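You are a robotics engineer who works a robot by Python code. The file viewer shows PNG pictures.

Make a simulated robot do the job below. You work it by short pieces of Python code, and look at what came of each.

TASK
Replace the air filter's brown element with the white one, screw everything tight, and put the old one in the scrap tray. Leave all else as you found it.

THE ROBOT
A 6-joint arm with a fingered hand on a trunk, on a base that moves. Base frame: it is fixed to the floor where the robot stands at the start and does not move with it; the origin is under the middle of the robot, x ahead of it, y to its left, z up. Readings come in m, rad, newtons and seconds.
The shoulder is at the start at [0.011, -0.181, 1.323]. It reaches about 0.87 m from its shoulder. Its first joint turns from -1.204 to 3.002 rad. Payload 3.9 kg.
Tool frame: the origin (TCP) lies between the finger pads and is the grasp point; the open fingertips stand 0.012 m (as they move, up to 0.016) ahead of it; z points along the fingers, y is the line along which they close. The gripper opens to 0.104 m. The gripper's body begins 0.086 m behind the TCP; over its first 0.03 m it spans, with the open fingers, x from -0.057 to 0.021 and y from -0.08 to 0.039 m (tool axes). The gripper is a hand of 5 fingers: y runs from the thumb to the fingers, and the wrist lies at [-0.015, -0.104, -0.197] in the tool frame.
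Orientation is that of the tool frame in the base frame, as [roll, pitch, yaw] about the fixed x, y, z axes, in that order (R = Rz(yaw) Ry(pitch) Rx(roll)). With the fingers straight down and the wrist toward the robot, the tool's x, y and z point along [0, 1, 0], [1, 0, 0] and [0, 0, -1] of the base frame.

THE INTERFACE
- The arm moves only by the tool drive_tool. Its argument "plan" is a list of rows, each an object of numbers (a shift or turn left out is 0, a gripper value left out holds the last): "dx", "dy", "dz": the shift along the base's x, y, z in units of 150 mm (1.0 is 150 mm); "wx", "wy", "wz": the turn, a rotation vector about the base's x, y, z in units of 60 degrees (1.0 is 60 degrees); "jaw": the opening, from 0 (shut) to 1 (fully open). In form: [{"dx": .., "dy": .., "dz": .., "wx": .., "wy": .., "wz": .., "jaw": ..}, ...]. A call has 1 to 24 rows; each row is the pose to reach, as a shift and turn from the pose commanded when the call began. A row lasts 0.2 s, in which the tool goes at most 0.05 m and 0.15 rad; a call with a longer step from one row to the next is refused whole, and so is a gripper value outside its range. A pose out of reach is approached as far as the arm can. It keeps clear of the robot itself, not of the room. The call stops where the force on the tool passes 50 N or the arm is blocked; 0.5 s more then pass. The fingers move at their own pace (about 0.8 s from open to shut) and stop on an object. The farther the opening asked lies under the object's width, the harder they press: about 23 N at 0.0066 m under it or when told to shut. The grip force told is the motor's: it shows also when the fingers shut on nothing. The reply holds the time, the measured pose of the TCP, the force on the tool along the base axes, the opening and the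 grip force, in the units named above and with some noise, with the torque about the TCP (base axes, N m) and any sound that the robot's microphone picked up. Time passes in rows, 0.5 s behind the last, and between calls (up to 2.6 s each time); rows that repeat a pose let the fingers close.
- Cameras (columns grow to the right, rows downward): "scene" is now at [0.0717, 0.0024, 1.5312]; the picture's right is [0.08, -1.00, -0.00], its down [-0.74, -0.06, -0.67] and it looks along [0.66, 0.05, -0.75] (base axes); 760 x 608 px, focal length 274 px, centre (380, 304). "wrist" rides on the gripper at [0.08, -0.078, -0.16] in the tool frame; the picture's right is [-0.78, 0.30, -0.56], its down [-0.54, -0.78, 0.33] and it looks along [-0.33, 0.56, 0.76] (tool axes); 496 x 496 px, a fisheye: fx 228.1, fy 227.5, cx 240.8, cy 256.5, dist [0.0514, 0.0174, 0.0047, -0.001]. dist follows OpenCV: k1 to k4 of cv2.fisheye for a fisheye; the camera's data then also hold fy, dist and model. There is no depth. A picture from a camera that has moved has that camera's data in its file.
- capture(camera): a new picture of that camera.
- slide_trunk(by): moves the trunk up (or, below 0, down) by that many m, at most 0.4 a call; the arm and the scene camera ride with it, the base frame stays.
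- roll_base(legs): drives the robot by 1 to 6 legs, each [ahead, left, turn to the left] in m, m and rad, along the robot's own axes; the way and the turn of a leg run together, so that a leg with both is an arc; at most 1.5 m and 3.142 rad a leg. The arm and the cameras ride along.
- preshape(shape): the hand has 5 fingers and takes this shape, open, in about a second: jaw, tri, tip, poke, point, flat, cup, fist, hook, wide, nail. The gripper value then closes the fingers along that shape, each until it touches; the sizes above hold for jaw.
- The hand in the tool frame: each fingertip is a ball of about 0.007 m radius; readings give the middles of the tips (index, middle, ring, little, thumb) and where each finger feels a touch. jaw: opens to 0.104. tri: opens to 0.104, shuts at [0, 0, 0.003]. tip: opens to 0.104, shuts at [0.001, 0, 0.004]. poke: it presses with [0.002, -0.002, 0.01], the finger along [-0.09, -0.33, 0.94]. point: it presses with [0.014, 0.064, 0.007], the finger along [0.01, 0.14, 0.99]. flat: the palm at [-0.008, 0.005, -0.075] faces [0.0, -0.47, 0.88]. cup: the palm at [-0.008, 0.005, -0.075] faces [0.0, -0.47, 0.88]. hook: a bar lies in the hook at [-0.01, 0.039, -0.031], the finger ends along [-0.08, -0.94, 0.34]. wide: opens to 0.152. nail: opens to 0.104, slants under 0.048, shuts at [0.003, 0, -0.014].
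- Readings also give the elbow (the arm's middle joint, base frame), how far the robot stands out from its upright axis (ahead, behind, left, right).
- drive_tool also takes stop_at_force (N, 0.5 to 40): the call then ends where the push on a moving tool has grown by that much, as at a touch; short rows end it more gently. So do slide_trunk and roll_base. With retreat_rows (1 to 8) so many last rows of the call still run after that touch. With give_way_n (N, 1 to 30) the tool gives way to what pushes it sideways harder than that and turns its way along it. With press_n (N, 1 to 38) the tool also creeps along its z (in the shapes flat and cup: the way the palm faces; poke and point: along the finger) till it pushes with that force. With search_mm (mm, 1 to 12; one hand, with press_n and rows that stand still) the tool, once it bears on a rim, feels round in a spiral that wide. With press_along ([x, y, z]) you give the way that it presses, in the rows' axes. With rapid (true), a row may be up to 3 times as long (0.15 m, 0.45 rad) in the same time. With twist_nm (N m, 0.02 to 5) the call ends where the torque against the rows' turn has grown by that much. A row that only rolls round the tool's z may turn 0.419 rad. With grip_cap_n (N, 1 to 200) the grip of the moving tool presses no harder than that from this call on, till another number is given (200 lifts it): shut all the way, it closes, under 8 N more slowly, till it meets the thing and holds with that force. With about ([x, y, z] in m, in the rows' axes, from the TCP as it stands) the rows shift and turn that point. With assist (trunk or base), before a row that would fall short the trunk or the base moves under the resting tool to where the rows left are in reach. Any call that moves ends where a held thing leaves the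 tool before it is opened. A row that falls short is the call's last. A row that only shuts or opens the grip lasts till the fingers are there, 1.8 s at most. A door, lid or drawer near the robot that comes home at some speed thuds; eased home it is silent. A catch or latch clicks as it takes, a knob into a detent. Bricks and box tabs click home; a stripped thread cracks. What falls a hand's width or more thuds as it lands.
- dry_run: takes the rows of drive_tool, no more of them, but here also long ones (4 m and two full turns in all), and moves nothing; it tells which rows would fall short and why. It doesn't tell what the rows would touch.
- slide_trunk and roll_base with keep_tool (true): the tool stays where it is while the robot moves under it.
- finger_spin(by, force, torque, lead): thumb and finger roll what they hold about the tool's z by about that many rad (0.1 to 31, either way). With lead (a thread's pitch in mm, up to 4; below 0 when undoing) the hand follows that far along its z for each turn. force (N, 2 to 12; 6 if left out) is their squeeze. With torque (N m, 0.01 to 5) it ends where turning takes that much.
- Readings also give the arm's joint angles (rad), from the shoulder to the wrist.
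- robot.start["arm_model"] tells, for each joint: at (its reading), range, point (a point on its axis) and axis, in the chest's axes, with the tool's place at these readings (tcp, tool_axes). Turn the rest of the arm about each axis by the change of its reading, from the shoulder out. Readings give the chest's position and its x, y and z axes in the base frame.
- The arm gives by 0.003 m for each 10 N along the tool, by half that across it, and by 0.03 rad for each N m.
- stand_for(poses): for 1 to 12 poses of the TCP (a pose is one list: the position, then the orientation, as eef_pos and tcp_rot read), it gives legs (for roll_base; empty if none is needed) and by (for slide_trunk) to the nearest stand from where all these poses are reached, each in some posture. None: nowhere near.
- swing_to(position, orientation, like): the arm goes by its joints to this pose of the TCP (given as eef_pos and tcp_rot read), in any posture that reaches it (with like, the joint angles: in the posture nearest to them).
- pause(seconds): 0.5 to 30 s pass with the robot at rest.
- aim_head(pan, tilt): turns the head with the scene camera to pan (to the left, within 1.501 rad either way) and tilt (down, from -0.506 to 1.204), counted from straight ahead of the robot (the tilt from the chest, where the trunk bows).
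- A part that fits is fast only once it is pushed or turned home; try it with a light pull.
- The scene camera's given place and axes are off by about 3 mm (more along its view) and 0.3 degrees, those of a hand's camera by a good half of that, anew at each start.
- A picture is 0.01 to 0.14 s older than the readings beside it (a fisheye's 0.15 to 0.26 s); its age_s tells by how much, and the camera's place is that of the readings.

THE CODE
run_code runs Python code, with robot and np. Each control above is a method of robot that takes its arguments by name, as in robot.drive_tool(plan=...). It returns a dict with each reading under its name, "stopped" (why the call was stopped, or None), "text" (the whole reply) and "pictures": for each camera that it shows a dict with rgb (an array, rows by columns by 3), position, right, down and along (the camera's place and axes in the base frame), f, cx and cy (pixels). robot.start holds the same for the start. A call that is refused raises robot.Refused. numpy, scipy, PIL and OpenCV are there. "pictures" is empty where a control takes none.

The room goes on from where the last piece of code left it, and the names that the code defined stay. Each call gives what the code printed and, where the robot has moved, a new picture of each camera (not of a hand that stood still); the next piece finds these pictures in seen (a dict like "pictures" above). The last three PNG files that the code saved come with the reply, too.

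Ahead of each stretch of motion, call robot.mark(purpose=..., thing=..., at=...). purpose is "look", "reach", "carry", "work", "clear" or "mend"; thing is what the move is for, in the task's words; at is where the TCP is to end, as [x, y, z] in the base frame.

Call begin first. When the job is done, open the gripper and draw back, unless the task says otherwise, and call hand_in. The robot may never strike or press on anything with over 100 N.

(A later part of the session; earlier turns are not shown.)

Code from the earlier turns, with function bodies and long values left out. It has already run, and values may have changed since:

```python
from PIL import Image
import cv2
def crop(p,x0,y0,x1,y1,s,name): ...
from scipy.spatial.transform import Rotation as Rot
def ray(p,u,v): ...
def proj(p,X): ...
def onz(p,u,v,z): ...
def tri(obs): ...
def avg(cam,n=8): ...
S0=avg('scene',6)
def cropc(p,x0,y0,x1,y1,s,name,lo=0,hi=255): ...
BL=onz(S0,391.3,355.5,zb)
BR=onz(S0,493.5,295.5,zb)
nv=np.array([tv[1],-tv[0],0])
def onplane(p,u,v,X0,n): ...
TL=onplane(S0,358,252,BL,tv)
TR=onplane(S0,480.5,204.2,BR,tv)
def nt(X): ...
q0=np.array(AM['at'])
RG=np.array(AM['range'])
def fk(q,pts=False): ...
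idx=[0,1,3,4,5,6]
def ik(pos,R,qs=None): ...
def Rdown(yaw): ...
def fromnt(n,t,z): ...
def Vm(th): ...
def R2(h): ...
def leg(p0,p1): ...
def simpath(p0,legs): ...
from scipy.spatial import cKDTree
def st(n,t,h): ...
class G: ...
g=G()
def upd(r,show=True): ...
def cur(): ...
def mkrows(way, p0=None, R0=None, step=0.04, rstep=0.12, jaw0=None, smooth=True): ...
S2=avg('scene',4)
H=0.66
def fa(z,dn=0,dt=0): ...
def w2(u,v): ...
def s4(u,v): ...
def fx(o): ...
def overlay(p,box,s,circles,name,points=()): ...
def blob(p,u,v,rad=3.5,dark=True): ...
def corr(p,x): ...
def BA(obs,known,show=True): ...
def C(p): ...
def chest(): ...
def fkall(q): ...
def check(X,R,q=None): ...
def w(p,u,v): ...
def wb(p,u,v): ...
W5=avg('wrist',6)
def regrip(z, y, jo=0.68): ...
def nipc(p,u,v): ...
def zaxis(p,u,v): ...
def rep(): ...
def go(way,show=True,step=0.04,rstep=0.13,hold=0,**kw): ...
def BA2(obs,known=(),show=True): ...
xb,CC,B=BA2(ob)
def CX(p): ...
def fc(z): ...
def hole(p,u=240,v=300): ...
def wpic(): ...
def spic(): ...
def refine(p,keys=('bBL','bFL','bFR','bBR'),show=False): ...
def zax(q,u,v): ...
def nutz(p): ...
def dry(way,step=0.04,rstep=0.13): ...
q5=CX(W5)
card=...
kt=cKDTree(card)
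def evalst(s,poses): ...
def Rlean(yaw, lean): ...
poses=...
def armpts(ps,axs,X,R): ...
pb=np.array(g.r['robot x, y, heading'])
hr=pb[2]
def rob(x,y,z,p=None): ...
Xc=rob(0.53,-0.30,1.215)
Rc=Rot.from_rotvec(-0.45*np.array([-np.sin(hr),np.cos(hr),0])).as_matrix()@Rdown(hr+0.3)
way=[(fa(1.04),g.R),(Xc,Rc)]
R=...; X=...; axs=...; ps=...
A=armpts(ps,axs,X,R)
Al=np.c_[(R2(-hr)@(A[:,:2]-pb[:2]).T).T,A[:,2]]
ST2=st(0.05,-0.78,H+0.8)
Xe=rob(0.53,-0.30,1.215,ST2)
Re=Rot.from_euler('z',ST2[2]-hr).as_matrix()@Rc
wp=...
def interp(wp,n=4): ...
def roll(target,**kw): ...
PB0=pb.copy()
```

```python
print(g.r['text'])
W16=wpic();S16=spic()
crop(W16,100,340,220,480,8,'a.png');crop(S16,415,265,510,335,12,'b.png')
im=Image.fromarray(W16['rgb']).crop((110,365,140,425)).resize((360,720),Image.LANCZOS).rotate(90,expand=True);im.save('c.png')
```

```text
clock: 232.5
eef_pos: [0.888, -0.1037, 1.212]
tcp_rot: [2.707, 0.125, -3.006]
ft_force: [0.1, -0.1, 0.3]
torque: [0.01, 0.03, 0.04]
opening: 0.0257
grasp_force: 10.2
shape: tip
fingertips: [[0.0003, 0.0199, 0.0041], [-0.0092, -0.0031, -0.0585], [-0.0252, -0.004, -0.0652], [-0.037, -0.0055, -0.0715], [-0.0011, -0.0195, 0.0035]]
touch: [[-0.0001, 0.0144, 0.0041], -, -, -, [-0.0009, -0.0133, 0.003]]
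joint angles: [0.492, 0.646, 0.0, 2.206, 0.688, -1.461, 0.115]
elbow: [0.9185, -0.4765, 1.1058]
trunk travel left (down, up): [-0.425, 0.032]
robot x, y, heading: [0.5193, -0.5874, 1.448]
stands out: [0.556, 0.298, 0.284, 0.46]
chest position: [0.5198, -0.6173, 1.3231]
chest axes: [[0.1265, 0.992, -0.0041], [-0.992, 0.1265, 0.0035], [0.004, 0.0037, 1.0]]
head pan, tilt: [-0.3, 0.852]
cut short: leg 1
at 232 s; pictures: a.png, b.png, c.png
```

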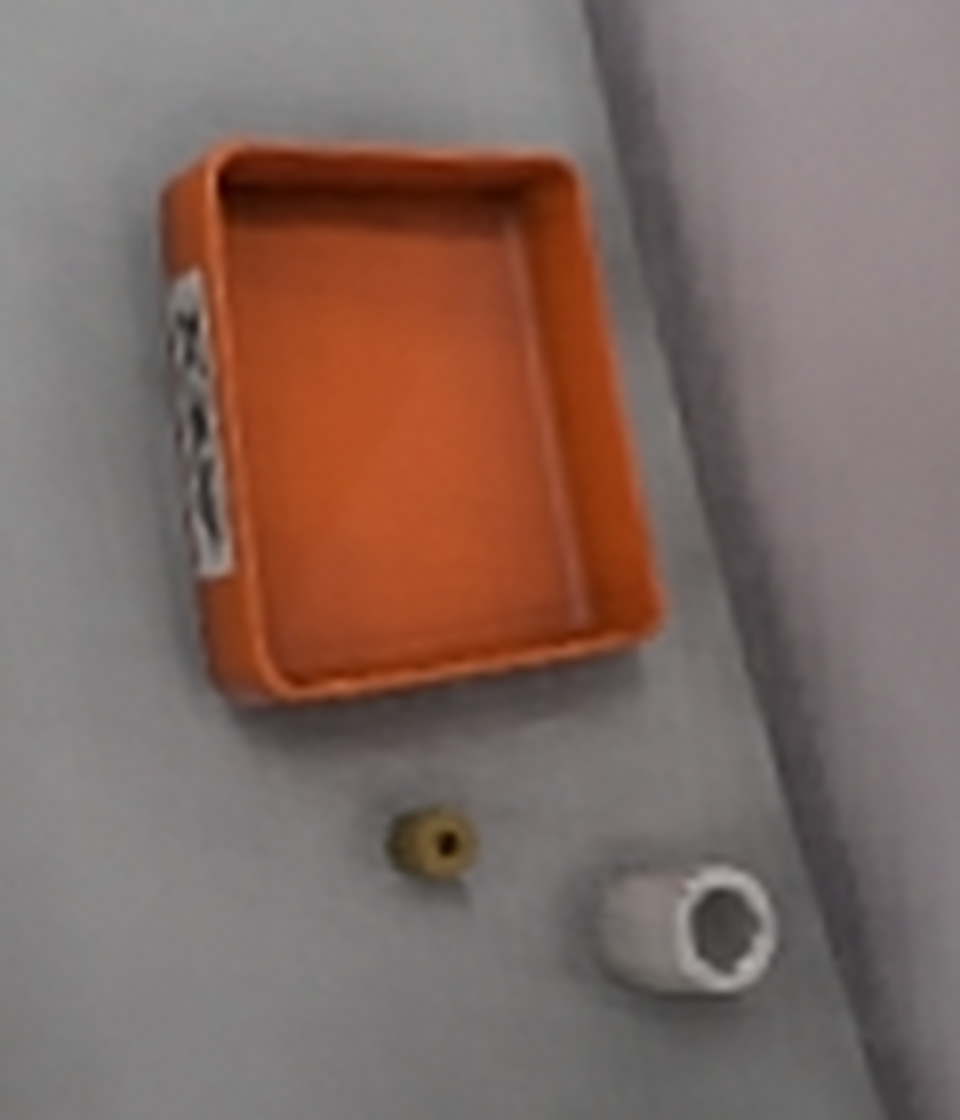

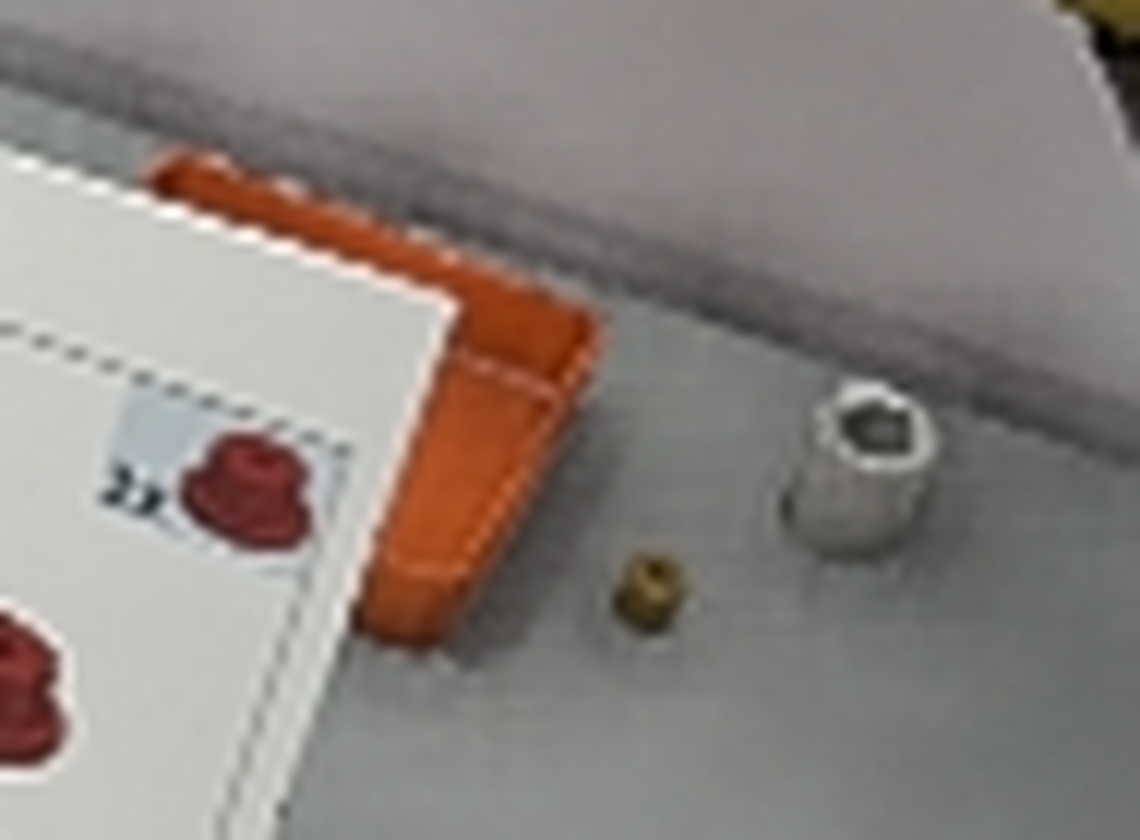

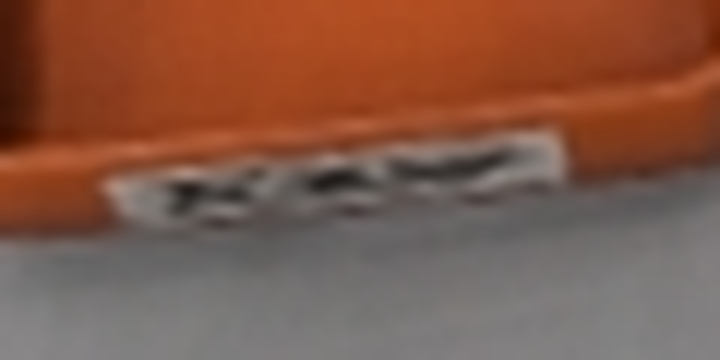

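```python
def a16(u,v): return (C(W16),100+u/8-.5,340+v/8-.5)
def b16(u,v): return (C(S16),415+u/12,265+v/12)
def c5(u,v): return (q5,170+u/12-.5,40+v/12-.5)
for n,o in dict(el=[a16(724,930),b16(876,428),c5(700,258)],brass=[a16(448,845),b16(656,570)],BRt=[a16(662,632),b16(603,318),c5(515,265)],FRt=[a16(278,698),b16(460,572),c5(880,565)],BLt=[a16(577,157),b16(170,155),c5(200,320)],FLt=[a16(213,145),c5(590,640)]).items():
    X,e=tri(o);print(n,nt(X),np.round(e,4), '| here only',nt(tri(o[:2])[0]),'| onz',[nt(onz(*k,X[2]))[:2] for k in o])
for u,v in ((585,0),(880,1110)): print('edge',nt(onz(*a16(u,v),0.864)))
for u,v in ((0,75),(1135,460)): print('edge',nt(onz(*b16(u,v),0.864)))
print('card TR',nt(onplane(C(S16),415+460/12,265+300/12,TR,nv)),'card BR',nt(onz(C(S16),415,402.5,0.866)),'nut',nt(onz(C(S16),236.3,301,0.88)))
```

```text
el [ 0.7678 -0.7899  0.9013] [0.0018 0.002  0.001 ] | here only [ 0.7589 -0.7884  0.9125] | onz [array([ 0.7673, -0.7917]), array([ 0.7694, -0.7884]), array([ 0.7666, -0.7871])]
brass [ 0.7086 -0.7521  0.8896] [0.0012 0.0012] | here only [ 0.7086 -0.7521  0.8896] | onz [array([ 0.7094, -0.7531]), array([ 0.7077, -0.7512])]
BRt [ 0.7793 -0.7165  0.8966] [0.0025 0.0016 0.0013] | here only [ 0.7665 -0.7166  0.9107] | onz [array([ 0.7771, -0.7181]), array([ 0.7803, -0.715 ]), array([ 0.7809, -0.7175])]
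FRt [ 0.6729 -0.71    0.8992] [0.0018 0.0027 0.0022] | here only [ 0.6675 -0.7103  0.9094] | onz [array([ 0.6727, -0.7118]), array([ 0.6758, -0.7084]), array([ 0.6707, -0.7055])]
BLt [ 0.7852 -0.591   0.8977] [0.0007 0.0006 0.0003] | here only [ 0.7853 -0.591   0.898 ] | onz [array([ 0.7859, -0.5914]), array([ 0.7849, -0.5905]), array([ 0.7848, -0.5906])]
FLt [ 0.6831 -0.5846  0.8964] [0.0015 0.0015] | here only [ 0.6831 -0.5846  0.8964] | onz [array([ 0.6814, -0.5848]), array([ 0.6848, -0.5859])]
edge [ 0.8254 -0.5332  0.864 ]
edge [ 0.8226 -0.8629  0.864 ]
edge [ 0.8297 -0.5238  0.864 ]
edge [ 0.8286 -0.8548  0.864 ]
card TR [ 0.5295 -0.7076  1.1297] card BR [ 0.3868 -0.7103  0.866 ] nut [ 0.4195 -0.0788  0.88  ]
at 232 s; pictures: none, as the robot has not moved
```

```python
g.p=fromnt(0.6383,-0.6258,1.214);g.R=Rot.from_euler('z',-0.009).as_matrix()@g.R
TRAY=(0.724,-0.658);YT=1.3
robot.mark(purpose='carry',thing="brown element to the scrap tray",at=fromnt(*TRAY,0.90).tolist())
way=[(fromnt(0.70,-0.68,1.13),Rlean(1.25,0.1)),(fromnt(0.722,-0.665,1.0),Rdown(H+YT)),(fromnt(*TRAY,0.945),Rdown(H+YT),None,0.02)]
d=dry(way+[(fromnt(*TRAY,0.89),Rdown(H+YT))]);print(d)
if 'every' in d[0]:
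    r=go(way,step=0.035,rstep=0.11,hold=1)
    W17=wpic();S17=spic();crop(W17,110,220,290,460,5,'a.png');crop(S17,415,245,530,335,10,'b.png')
```

```text
['every row is in reach']
t 235.9 ntz [ 0.7197 -0.6585  0.9438] cmd [ 0.724 -0.658  0.945] yaw 1.295 z [-0.004   0.0005] F [-0.1 -0.  -0.3] T [-0.    0.03  0.03] open 0.0256 grip 9.9  {}
at 236 s; pictures: scene, wrist, a.png, b.png
```

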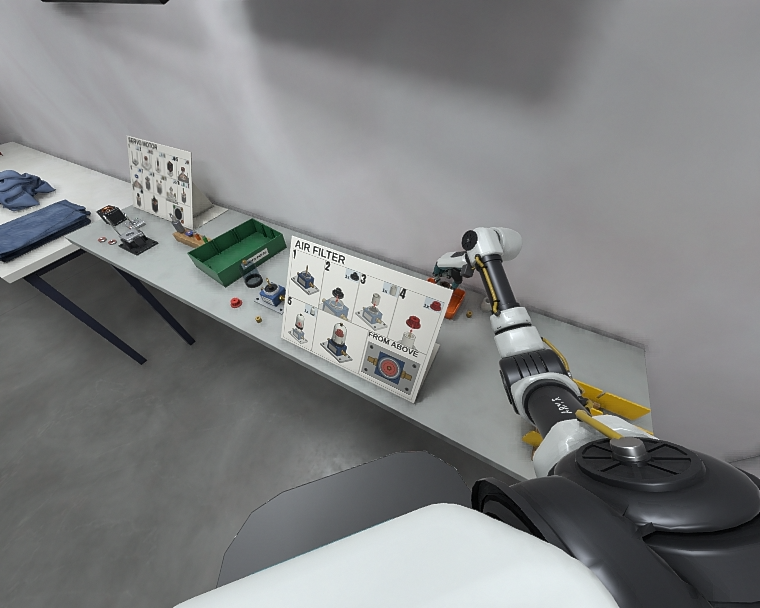

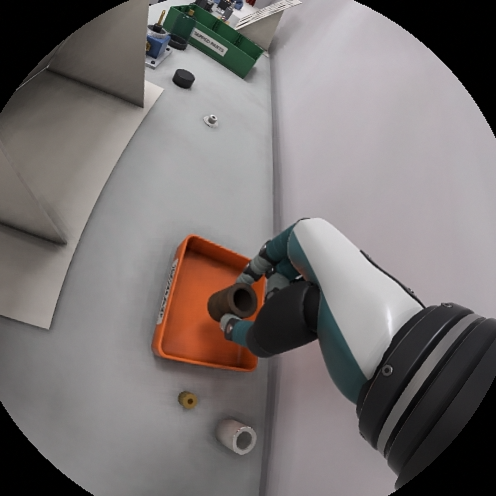

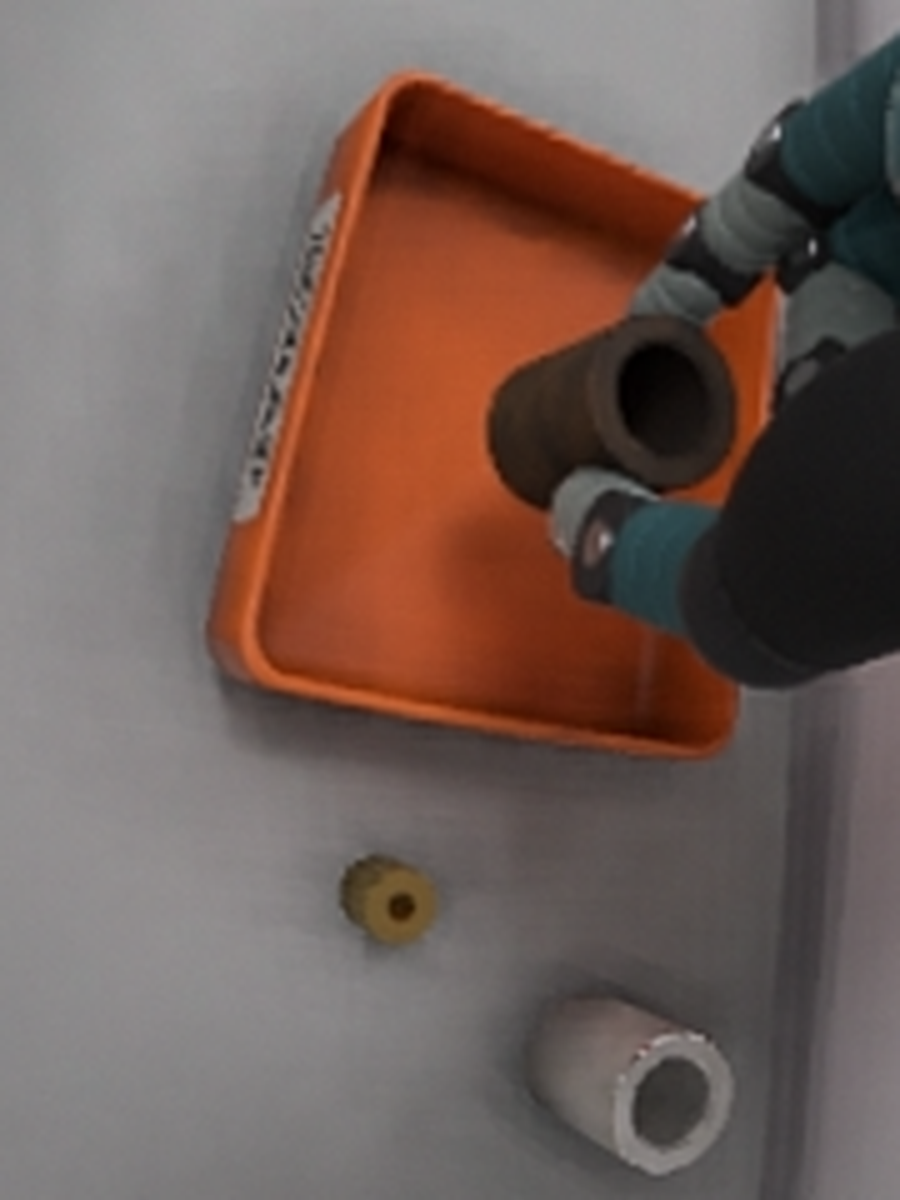

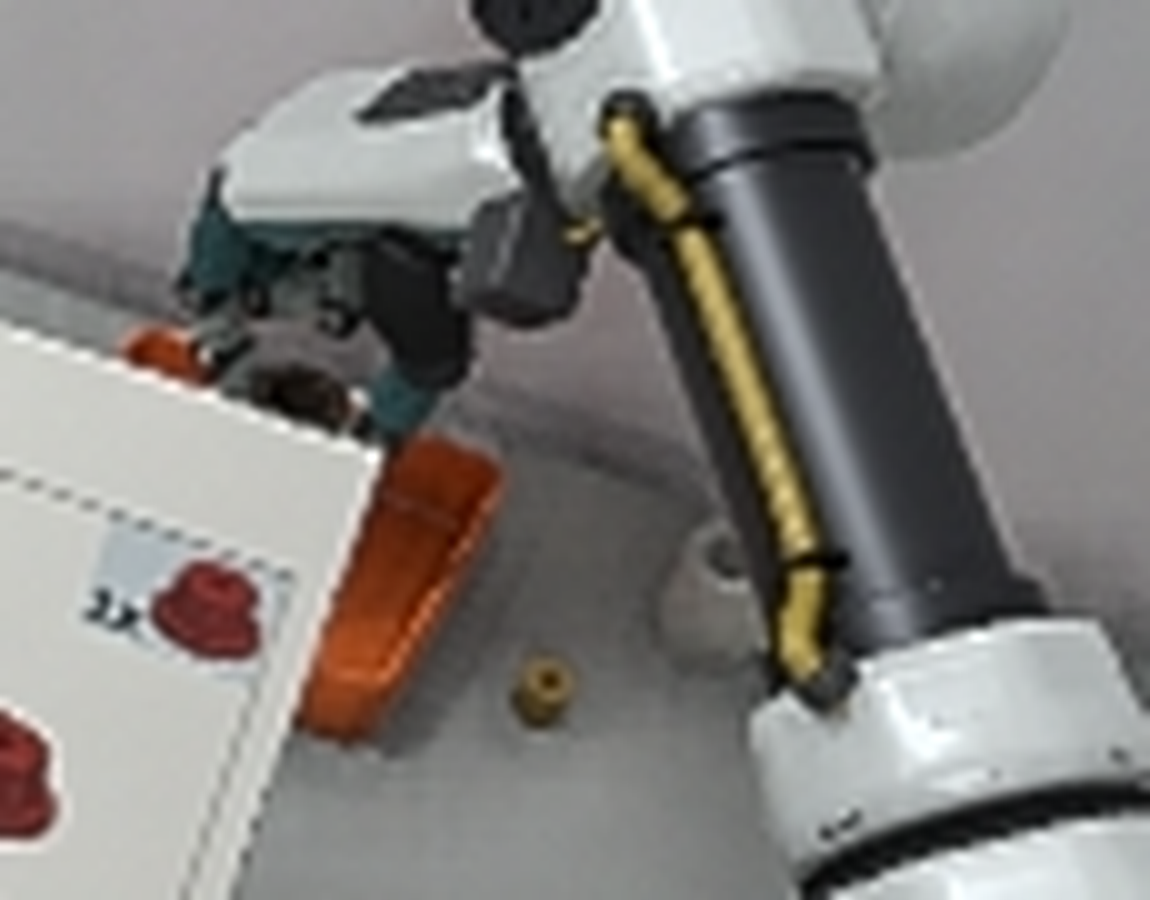

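```python
r=go([(fromnt(*TRAY,0.888),Rdown(H+YT))],step=0.004,stop_at_force=2.5)
W18=wpic()
def rectify(p,O,U,V,w,h):
    uu,vv=np.meshgrid(np.linspace(0,1,w),np.linspace(0,1,h));X=O+uu[...,None]*U+vv[...,None]*V
    uv=proj(p,X.reshape(-1,3)).reshape(h,w,2).astype(np.float32)
    return cv2.remap(p['rgb'],uv[...,0],uv[...,1],cv2.INTER_CUBIC)
outs=[]
for q in (C(W17),C(W18),q5):
    outs.append(rectify(q,fromnt(0.682,-0.588,0.905),fromnt(-0.008,-0.125,0),np.array([0,0,-0.055]),700,300))
Image.fromarray(np.vstack(outs)).save('a.png');crop(W18,110,200,310,490,4,'b.png')
```

```text
t 239.4 ntz [ 0.7215 -0.6578  0.8936] cmd [ 0.724  -0.658   0.8936] yaw 1.295 z [-0.004   0.0005] F [0.4 0.3 1.3] T [-0.01  0.03  0.01] open 0.0257 grip 10.0 STOP: stopped in row 15: the force on the tool changed by as much as was asked; the commanded pose now lies on the row's line, as far along as the tool got {}
at 239 s; pictures: scene, wrist, a.png, b.png
```

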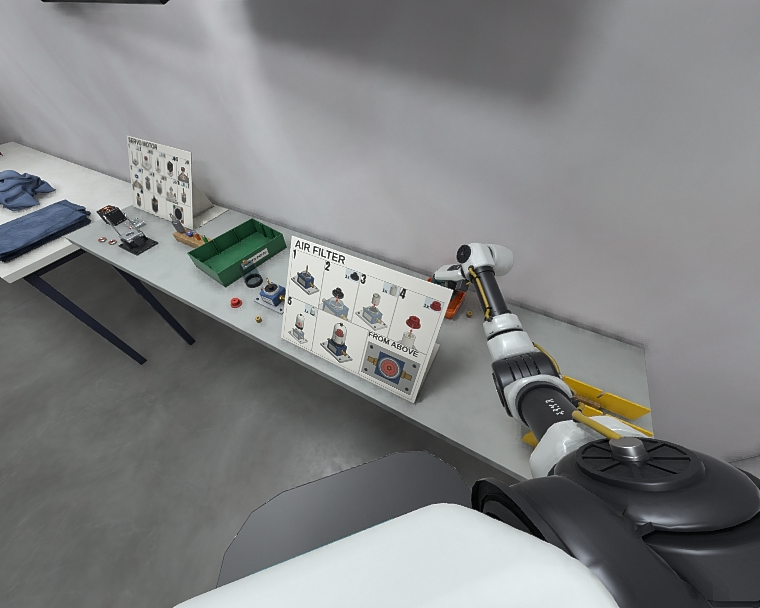

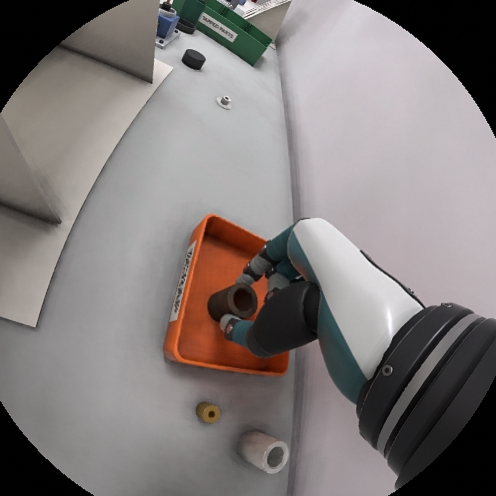

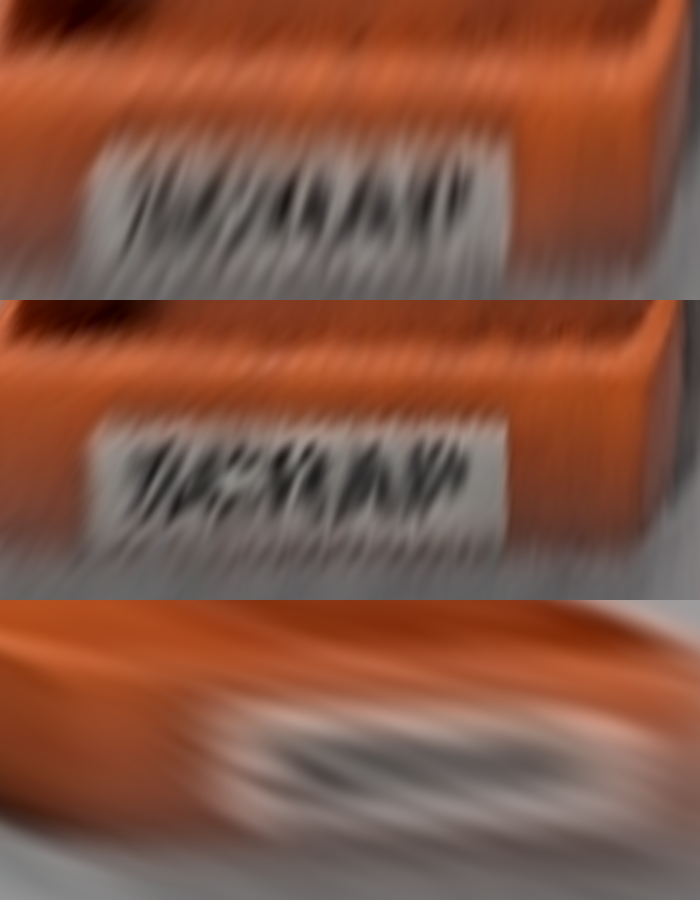

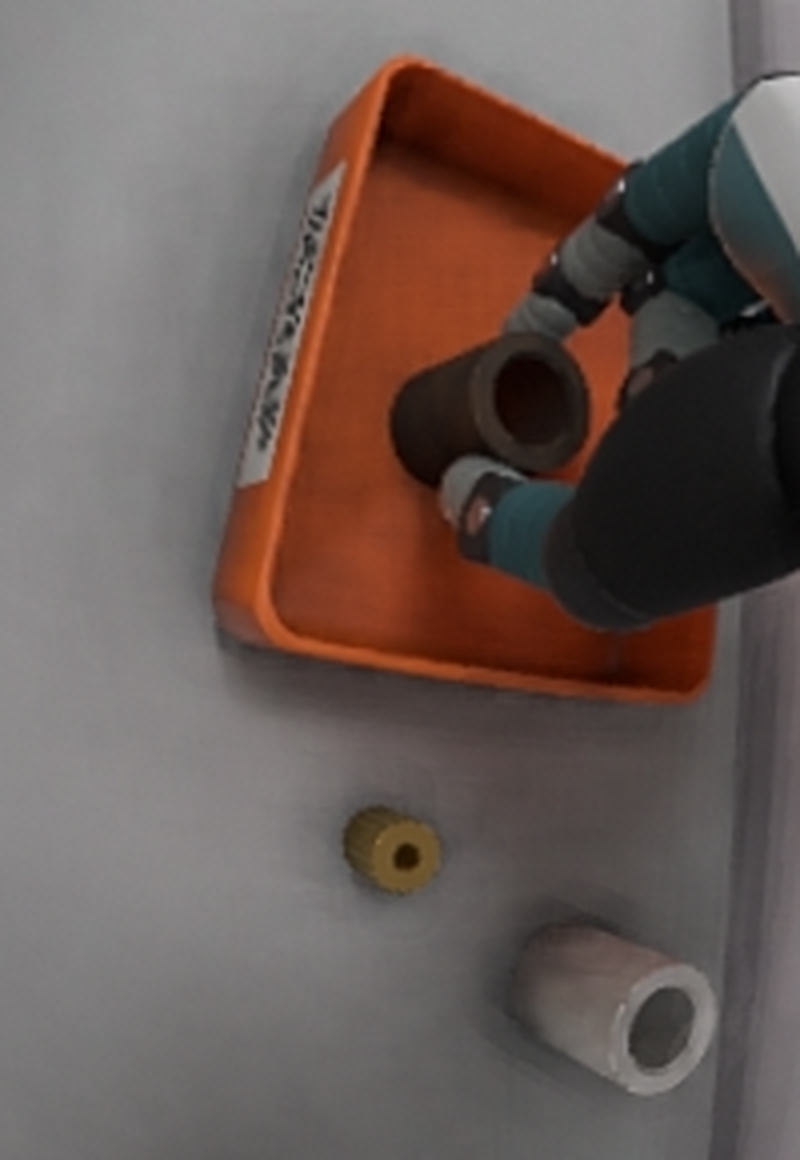

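```python
o_el=[(C(W18),110+661/4-.5,200+1027/4-.5),(C(W17),110+672/5-.5,220+1102/5-.5),a16(724,930),b16(876,428)]
X,e=tri(o_el);print(nt(X),e,[nt(onz(*k,0.902)) for k in o_el])
p_,R_=cur();print('held top',R_.T@(onz(C(W18),110+530/4-.5,200+402/4-.5,p_[2]+0.0085)-p_))
print('brown top z', tri([(C(W18),110+530/4-.5,200+402/4-.5),(dict(position=p_+[0,0,1],right=np.array([1.,0,0]),down=np.array([0,-1.,0]),along=np.array([0,0,-1.]),f=100,cx=0,cy=0),0,0)]))
g.p=g.p+fromnt(-0.003,0,0.0005)
EL=nt(onz(*o_el[0],0.902))[:2]*0.5+nt(onz(*o_el[1],0.902))[:2]*0.5
RE=Rlean(1.5,0.3)
robot.mark(purpose='clear',thing="brown element",at=fromnt(0.721,-0.658,0.94).tolist())
r=go([(g.p,g.R,0.42),(fromnt(0.721,-0.658,0.935),g.R,0.42)],step=0.015,show=False)
robot.mark(purpose='reach',thing="white element",at=fromnt(*EL,0.893).tolist())
way=[(fromnt(0.74,-0.72,0.95),Rlean(1.4,0.17),0.44),(fromnt(EL[0]-0.004,EL[1],0.93),RE,0.44)]
d=dry(way+[(fromnt(*EL,0.89),RE)]);print(d)
if 'every' in d[0]:
    r=go(way,step=0.025,rstep=0.08,hold=2)
    W19=wpic();S19=spic()
    overlay(C(W19),(150,230,330,400),6,[(fromnt(*EL,0.902),0.014),(fromnt(*EL,0.864),0.014,'lime')],'a.png');crop(S19,415,225,560,345,8,'b.png')
```

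```text
[ 0.7681 -0.7894  0.9022] [0.001863118261190675, 0.0012758841019936125, 0.0024937673557545977, 0.0010689566409654472] [array([ 0.7677, -0.7874,  0.902 ]), array([ 0.7696, -0.7903,  0.902 ]), array([ 0.7669, -0.7915,  0.902 ]), array([ 0.7687, -0.7883,  0.902 ])]
held top [-0.0004  0.0024 -0.0085]
brown top z (array([ 0.9726, -0.0769,  0.9048]), [0.0007534904797178723, 0.0007535816650760586])
['every row is in reach']
t 243.4 ntz [ 0.7648 -0.7897  0.9293] cmd [ 0.7647 -0.7888  0.93  ] yaw 1.495 z [ 0.2937 -0.0228] F [ 0.5 -0.3 -0.2] T [-0.03 -0.03 -0.02] open 0.0453 grip 0.1  {}
at 243 s; pictures: scene, wrist, a.png, b.png
```

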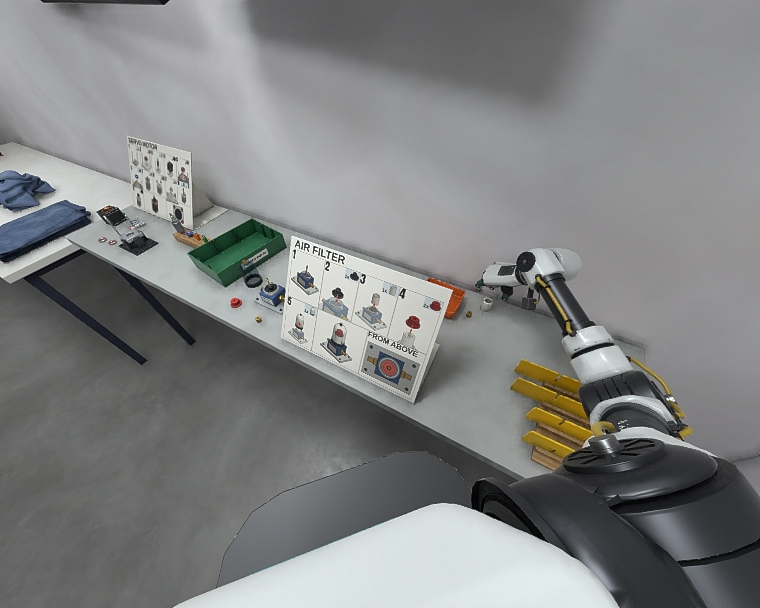

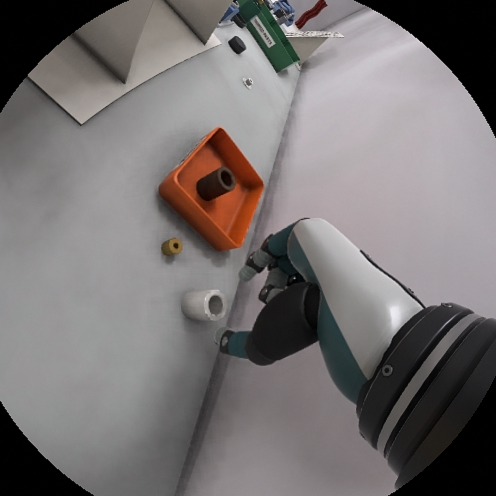

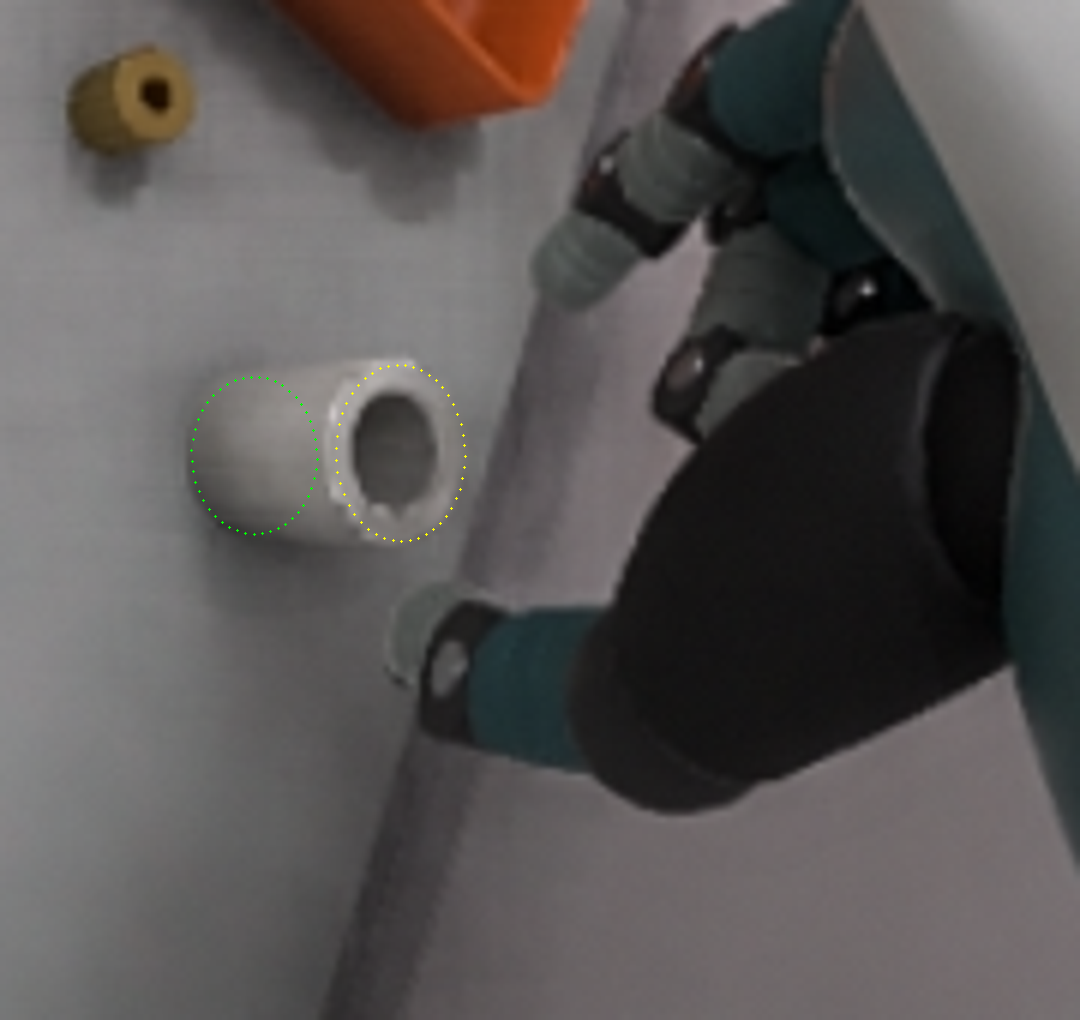

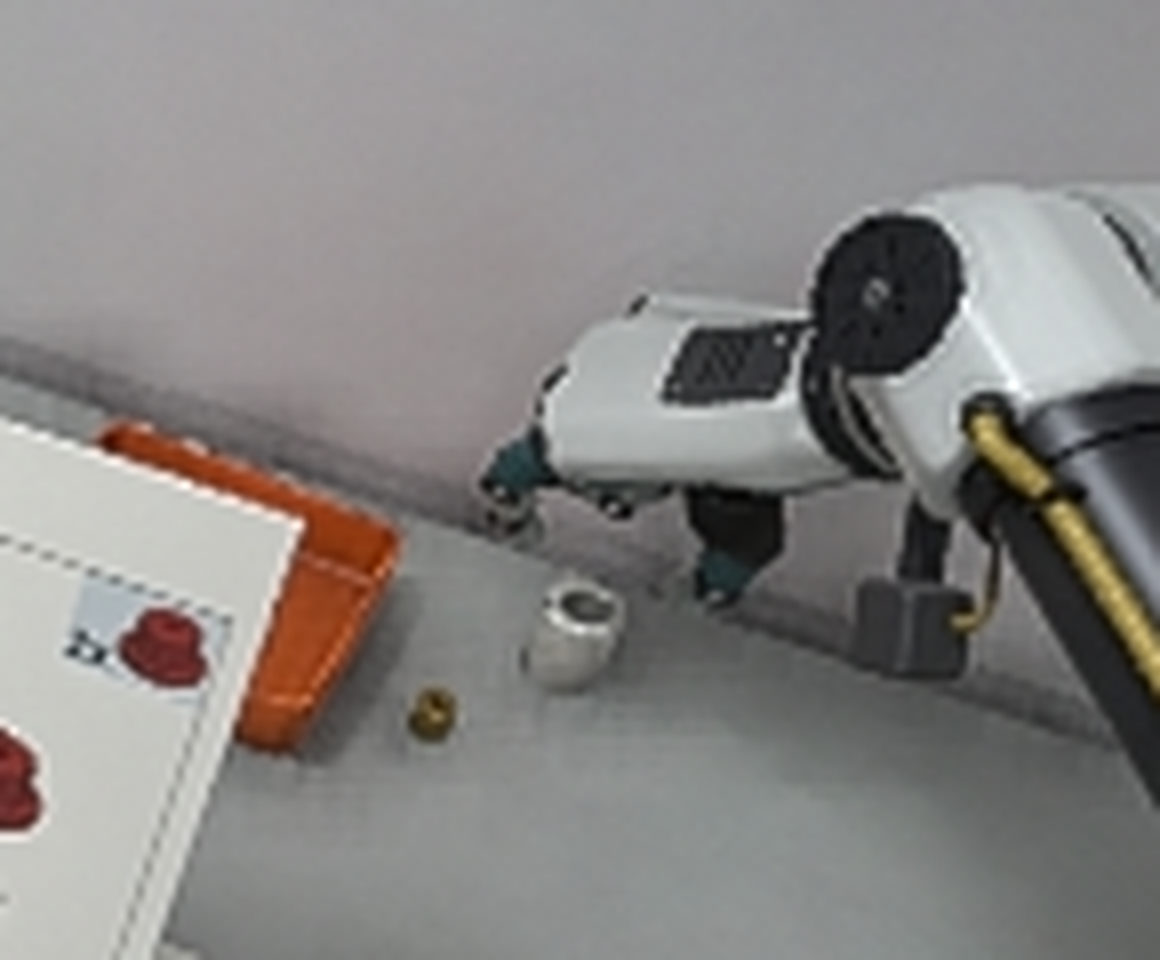

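```python
o_el.append((C(W19),150+395/6-.5,230+450/6-.5))
X,e=tri(o_el);print(nt(X),np.round(e,4),nt(onz(*o_el[-1],0.902)))
EL=(nt(X)[:2]+nt(onz(*o_el[-1],0.902))[:2])/2+[-0.0012,-0.001];print(EL)
ZW=0.893
r=go([(fromnt(*EL,ZW),RE,0.40),(fromnt(*EL,ZW),RE,0.0)],step=0.012,hold=2,grip_cap_n=12);print(r['touch'],r['fingertips'])
W20=wpic();p20,R20=g.p.copy(),g.R.copy();crop(W20,170,250,290,360,8,'a.png')
robot.mark(purpose='carry',thing="white element",at=fa(0.946).tolist())
if r['opening']>0.02:
    r=go([(fromnt(EL[0]-0.005,EL[1],0.95),RE)],step=0.015,hold=1);print(r['touch'])
    W21=wpic();crop(W21,170,250,290,360,8,'b.png')
```

```text
[ 0.7676 -0.7892  0.9024] [0.0019 0.0015 0.0024 0.001  0.0009] [ 0.7668 -0.7892  0.902 ]
[ 0.766  -0.7902]
t 246.4 ntz [ 0.7643 -0.7899  0.8932] cmd [ 0.766  -0.7902  0.893 ] yaw 1.495 z [ 0.2937 -0.0228] F [-0.   0.2  0.1] T [-0.02  0.01  0.05] open 0.0238 grip 11.4  {}
[[-0.0006, 0.0153, 0.0043], None, None, None, [-0.0023, -0.0128, 0.0032]] [[0.0004, 0.019, 0.0039], [-0.008, -0.0043, -0.0562], [-0.0234, -0.0075, -0.0621], [-0.036, -0.0077, -0.0694], [-0.0006, -0.0179, 0.0033]]
t 247.7 ntz [ 0.7591 -0.7922  0.9505] cmd [ 0.761  -0.7902  0.95  ] yaw 1.495 z [ 0.2937 -0.0228] F [0.5 0.1 0.3] T [ 0.01 -0.04 -0.04] open 0.0239 grip 12.5  {}
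[[0.0008, 0.0136, 0.004], None, None, None, [-0.0019, -0.0133, 0.0039]]
at 248 s; pictures: scene, wrist, a.png, b.png
```

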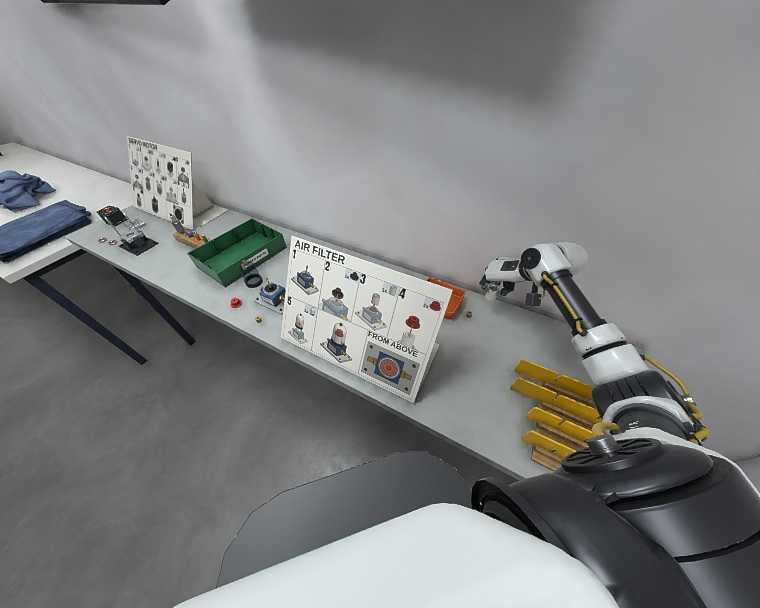

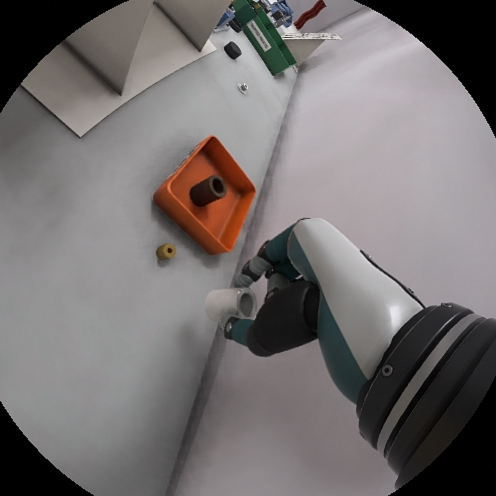

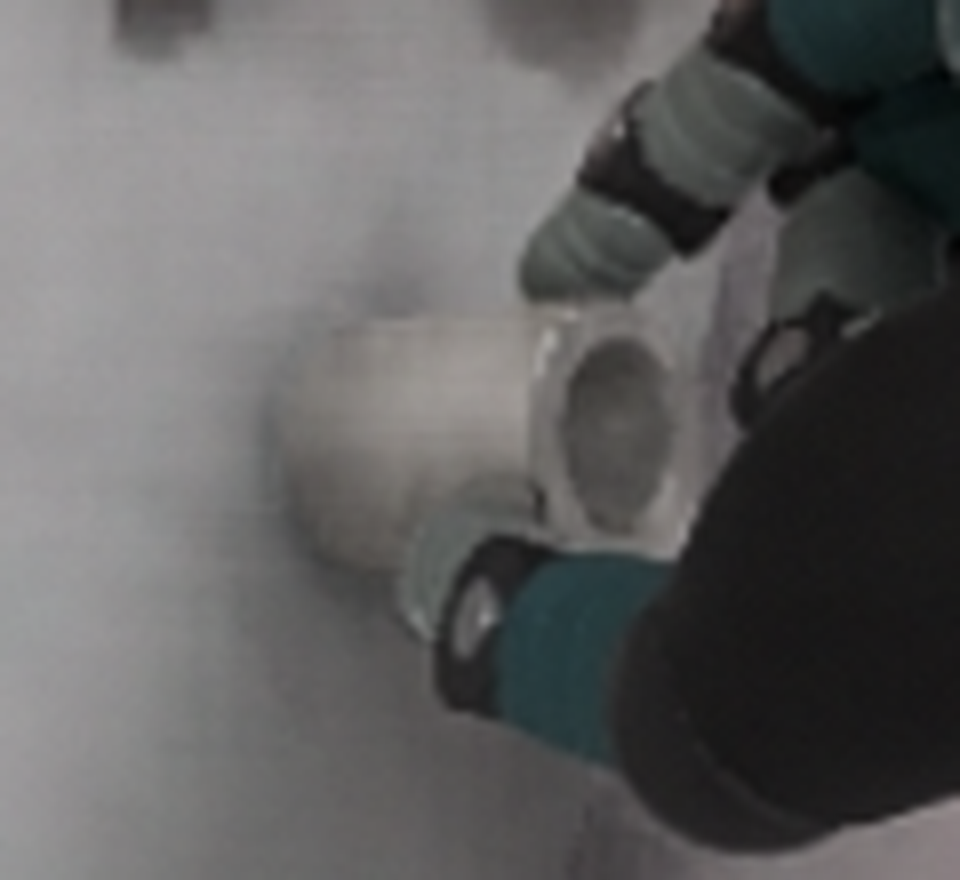

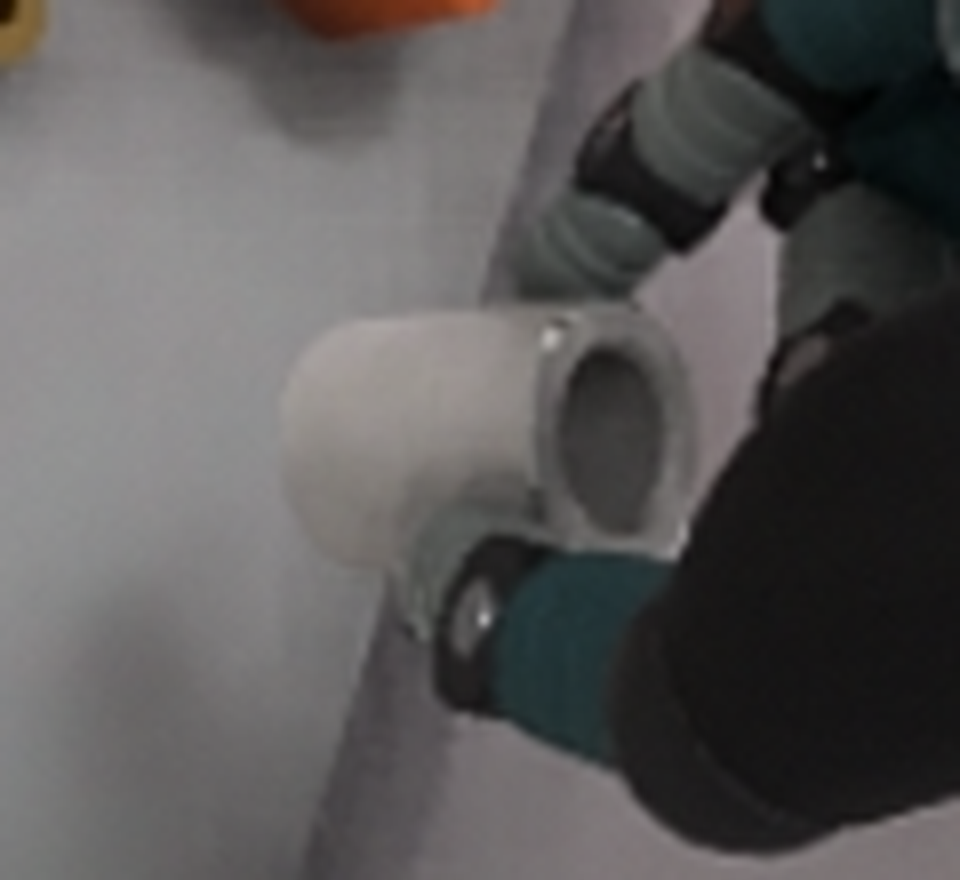

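```python
pb=np.array(g.r['robot x, y, heading']);hr=pb[2]
Xc=rob(0.53,-0.29,1.215);Rc=Rot.from_rotvec(-0.42*np.array([-np.sin(hr),np.cos(hr),0])).as_matrix()@Rlean(hr-H+0.3,0.15)
way=[(fromnt(0.725,-0.76,1.09),Rot.from_rotvec(Rot.from_matrix(Rc@RE.T).as_rotvec()*0.45).as_matrix()@RE),(Xc,Rc)]
d=dry(way);print(d)
q=None
for X,R in interp([(g.p,g.R)]+way,3):
    q,e,ps,axs,_=check(X,R,q);A=armpts(ps,axs,X,R);print(q,round(e,4),round(kt.query(A)[0].min()-0.045,3),'max n',round((A@nv).max(),3))
Al=np.c_[(R2(-hr)@(A[:,:2]-pb[:2]).T).T,A[:,2]]
ST1=st(-0.033,0.112,H)
path=simpath(pb,[leg(pb,ST1)]);cl=min(kt.query(np.c_[(R2(p[2])@Al[:,:2].T).T+p[:2],Al[:,2]])[0].min() for p in path)-0.045;print(cl,nt(np.r_[PB0[:2],0]))
if 'every' in d[0] and cl>0.035:
    r=go(way,step=0.04,rstep=0.12)
    r=roll(ST1)
```

```text
['every row is in reach']
[ 0.2667  0.8665  0.      1.4547  1.1502 -1.1217 -0.9497] 0.0 0.139 max n 0.761
[ 0.1789  0.9816  0.      1.6328  1.1888 -1.0441 -0.7363] 0.0 0.119 max n 0.749
[ 0.095   1.1227  0.      1.7813  1.2114 -0.935  -0.5147] 0.0 0.105 max n 0.737
[-0.0272  1.3366  0.      1.9071  1.2209 -0.7489 -0.2503] 0.0 0.104 max n 0.725
[ 0.1484  1.1199  0.      2.0601  0.9537 -1.0012 -0.0437] 0.0 0.085 max n 0.693
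[ 0.3751  0.7655  0.      2.1615  0.7008 -1.358  -0.0178] 0.0 0.091 max n 0.661
[ 0.578   0.3596  0.      2.1955  0.3802 -1.6462 -0.1182] 0.0 0.088 max n 0.629
0.044503740924405136 [-0.0331  0.112   0.    ]
t 250.3 ntz [ 0.6281 -0.611   1.2174] cmd [ 0.6294 -0.6113  1.215 ] yaw 1.116 z [0.4111 0.213 ] F [0.4 0.2 0.1] T [ 0.01 -0.05  0.02] open 0.024 grip 12.0  {}
[0.273689851390703, 0.8803170957927069, -0.7879999999999999] -> [-0.0809  0.0719  0.637 ] [-0.0198  0.1064  0.    ] -0.02300000000000002
t 255.6 ntz [ 0.5042 -0.1931  1.2178] cmd [ 0.5033 -0.1959  1.215 ] yaw 0.303 z [ 0.4397 -0.1506] F [-0.   0.3  0.3] T [ 0.01 -0.01 -0.05] open 0.024 grip 12.2  {'cut short': 'leg 1'}
at 256 s; pictures: scene, wrist
```

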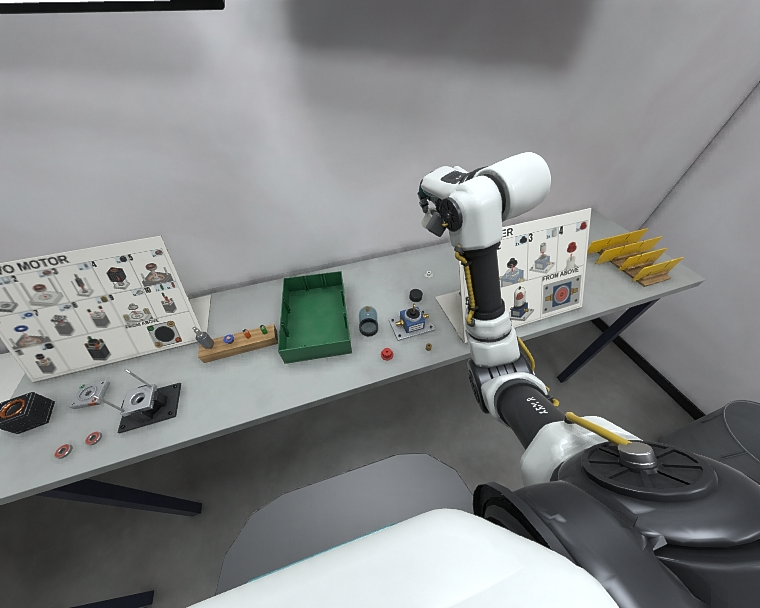

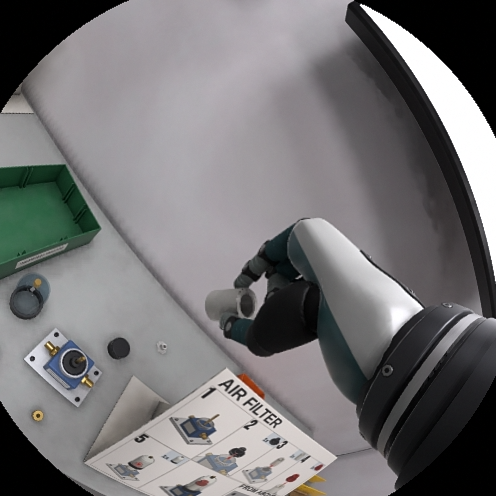

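```python
g.p=g.p+fromnt(0.0015,0.002,0.002)
RW=Rlean(0.5,0.3)
way=[(fromnt(0.494,-0.178,1.10),Rot.from_rotvec(Rot.from_matrix(RW@g.R.T).as_rotvec()*0.7).as_matrix()@g.R),(fa(1.04),RW),(fa(1.005),RW,None,0.018)]
d=dry(way+[(fa(0.94),RW)]);print(d)
q=None
for X,R in interp([(g.p,g.R)]+way+[(fa(0.94),RW)],2):
    q,e,ps,axs,_=check(X,R,q);A=armpts(ps,axs,X,R);print(q,round(e,4),round(kt.query(A)[0].min()-0.045,3))
if 'every' in d[0]:
    r=go(way,step=0.035,rstep=0.1,hold=2)
    W22=wpic();S22=spic();p22=cur()
    overlay(C(W22),(130,240,290,390),7,[(fc(0.9605),0.003),(fc(0.922),0.0235,'lime')],'a.png',[B[k] for k in ('bBL','bFL','bFR','bBR')]);overlay(C(S22),(385,265,450,345),13,[(fc(0.9605),0.003),(fc(0.922),0.0235,'lime')],'b.png',[B[k] for k in ('bBL','bFL','bFR','bBR')])
```

```text
['every row is in reach']
Traceback (most recent call last):
  File "code58", line 7, in <module>
    for X,R in interp([(g.p,g.R)]+way+[(fa(0.94),RW)],2):
               ~~~~~~^^^^^^^^^^^^^^^^^^^^^^^^^^^^^^^^^^^
  File "code49", line 27, in interp
    for (a,Ra),(b,Rb) in zip(wp[:-1],wp[1:]):
               ^^^^^^
ValueError: too many values to unpack (expected 2)
at 256 s; pictures: scene, wrist
```

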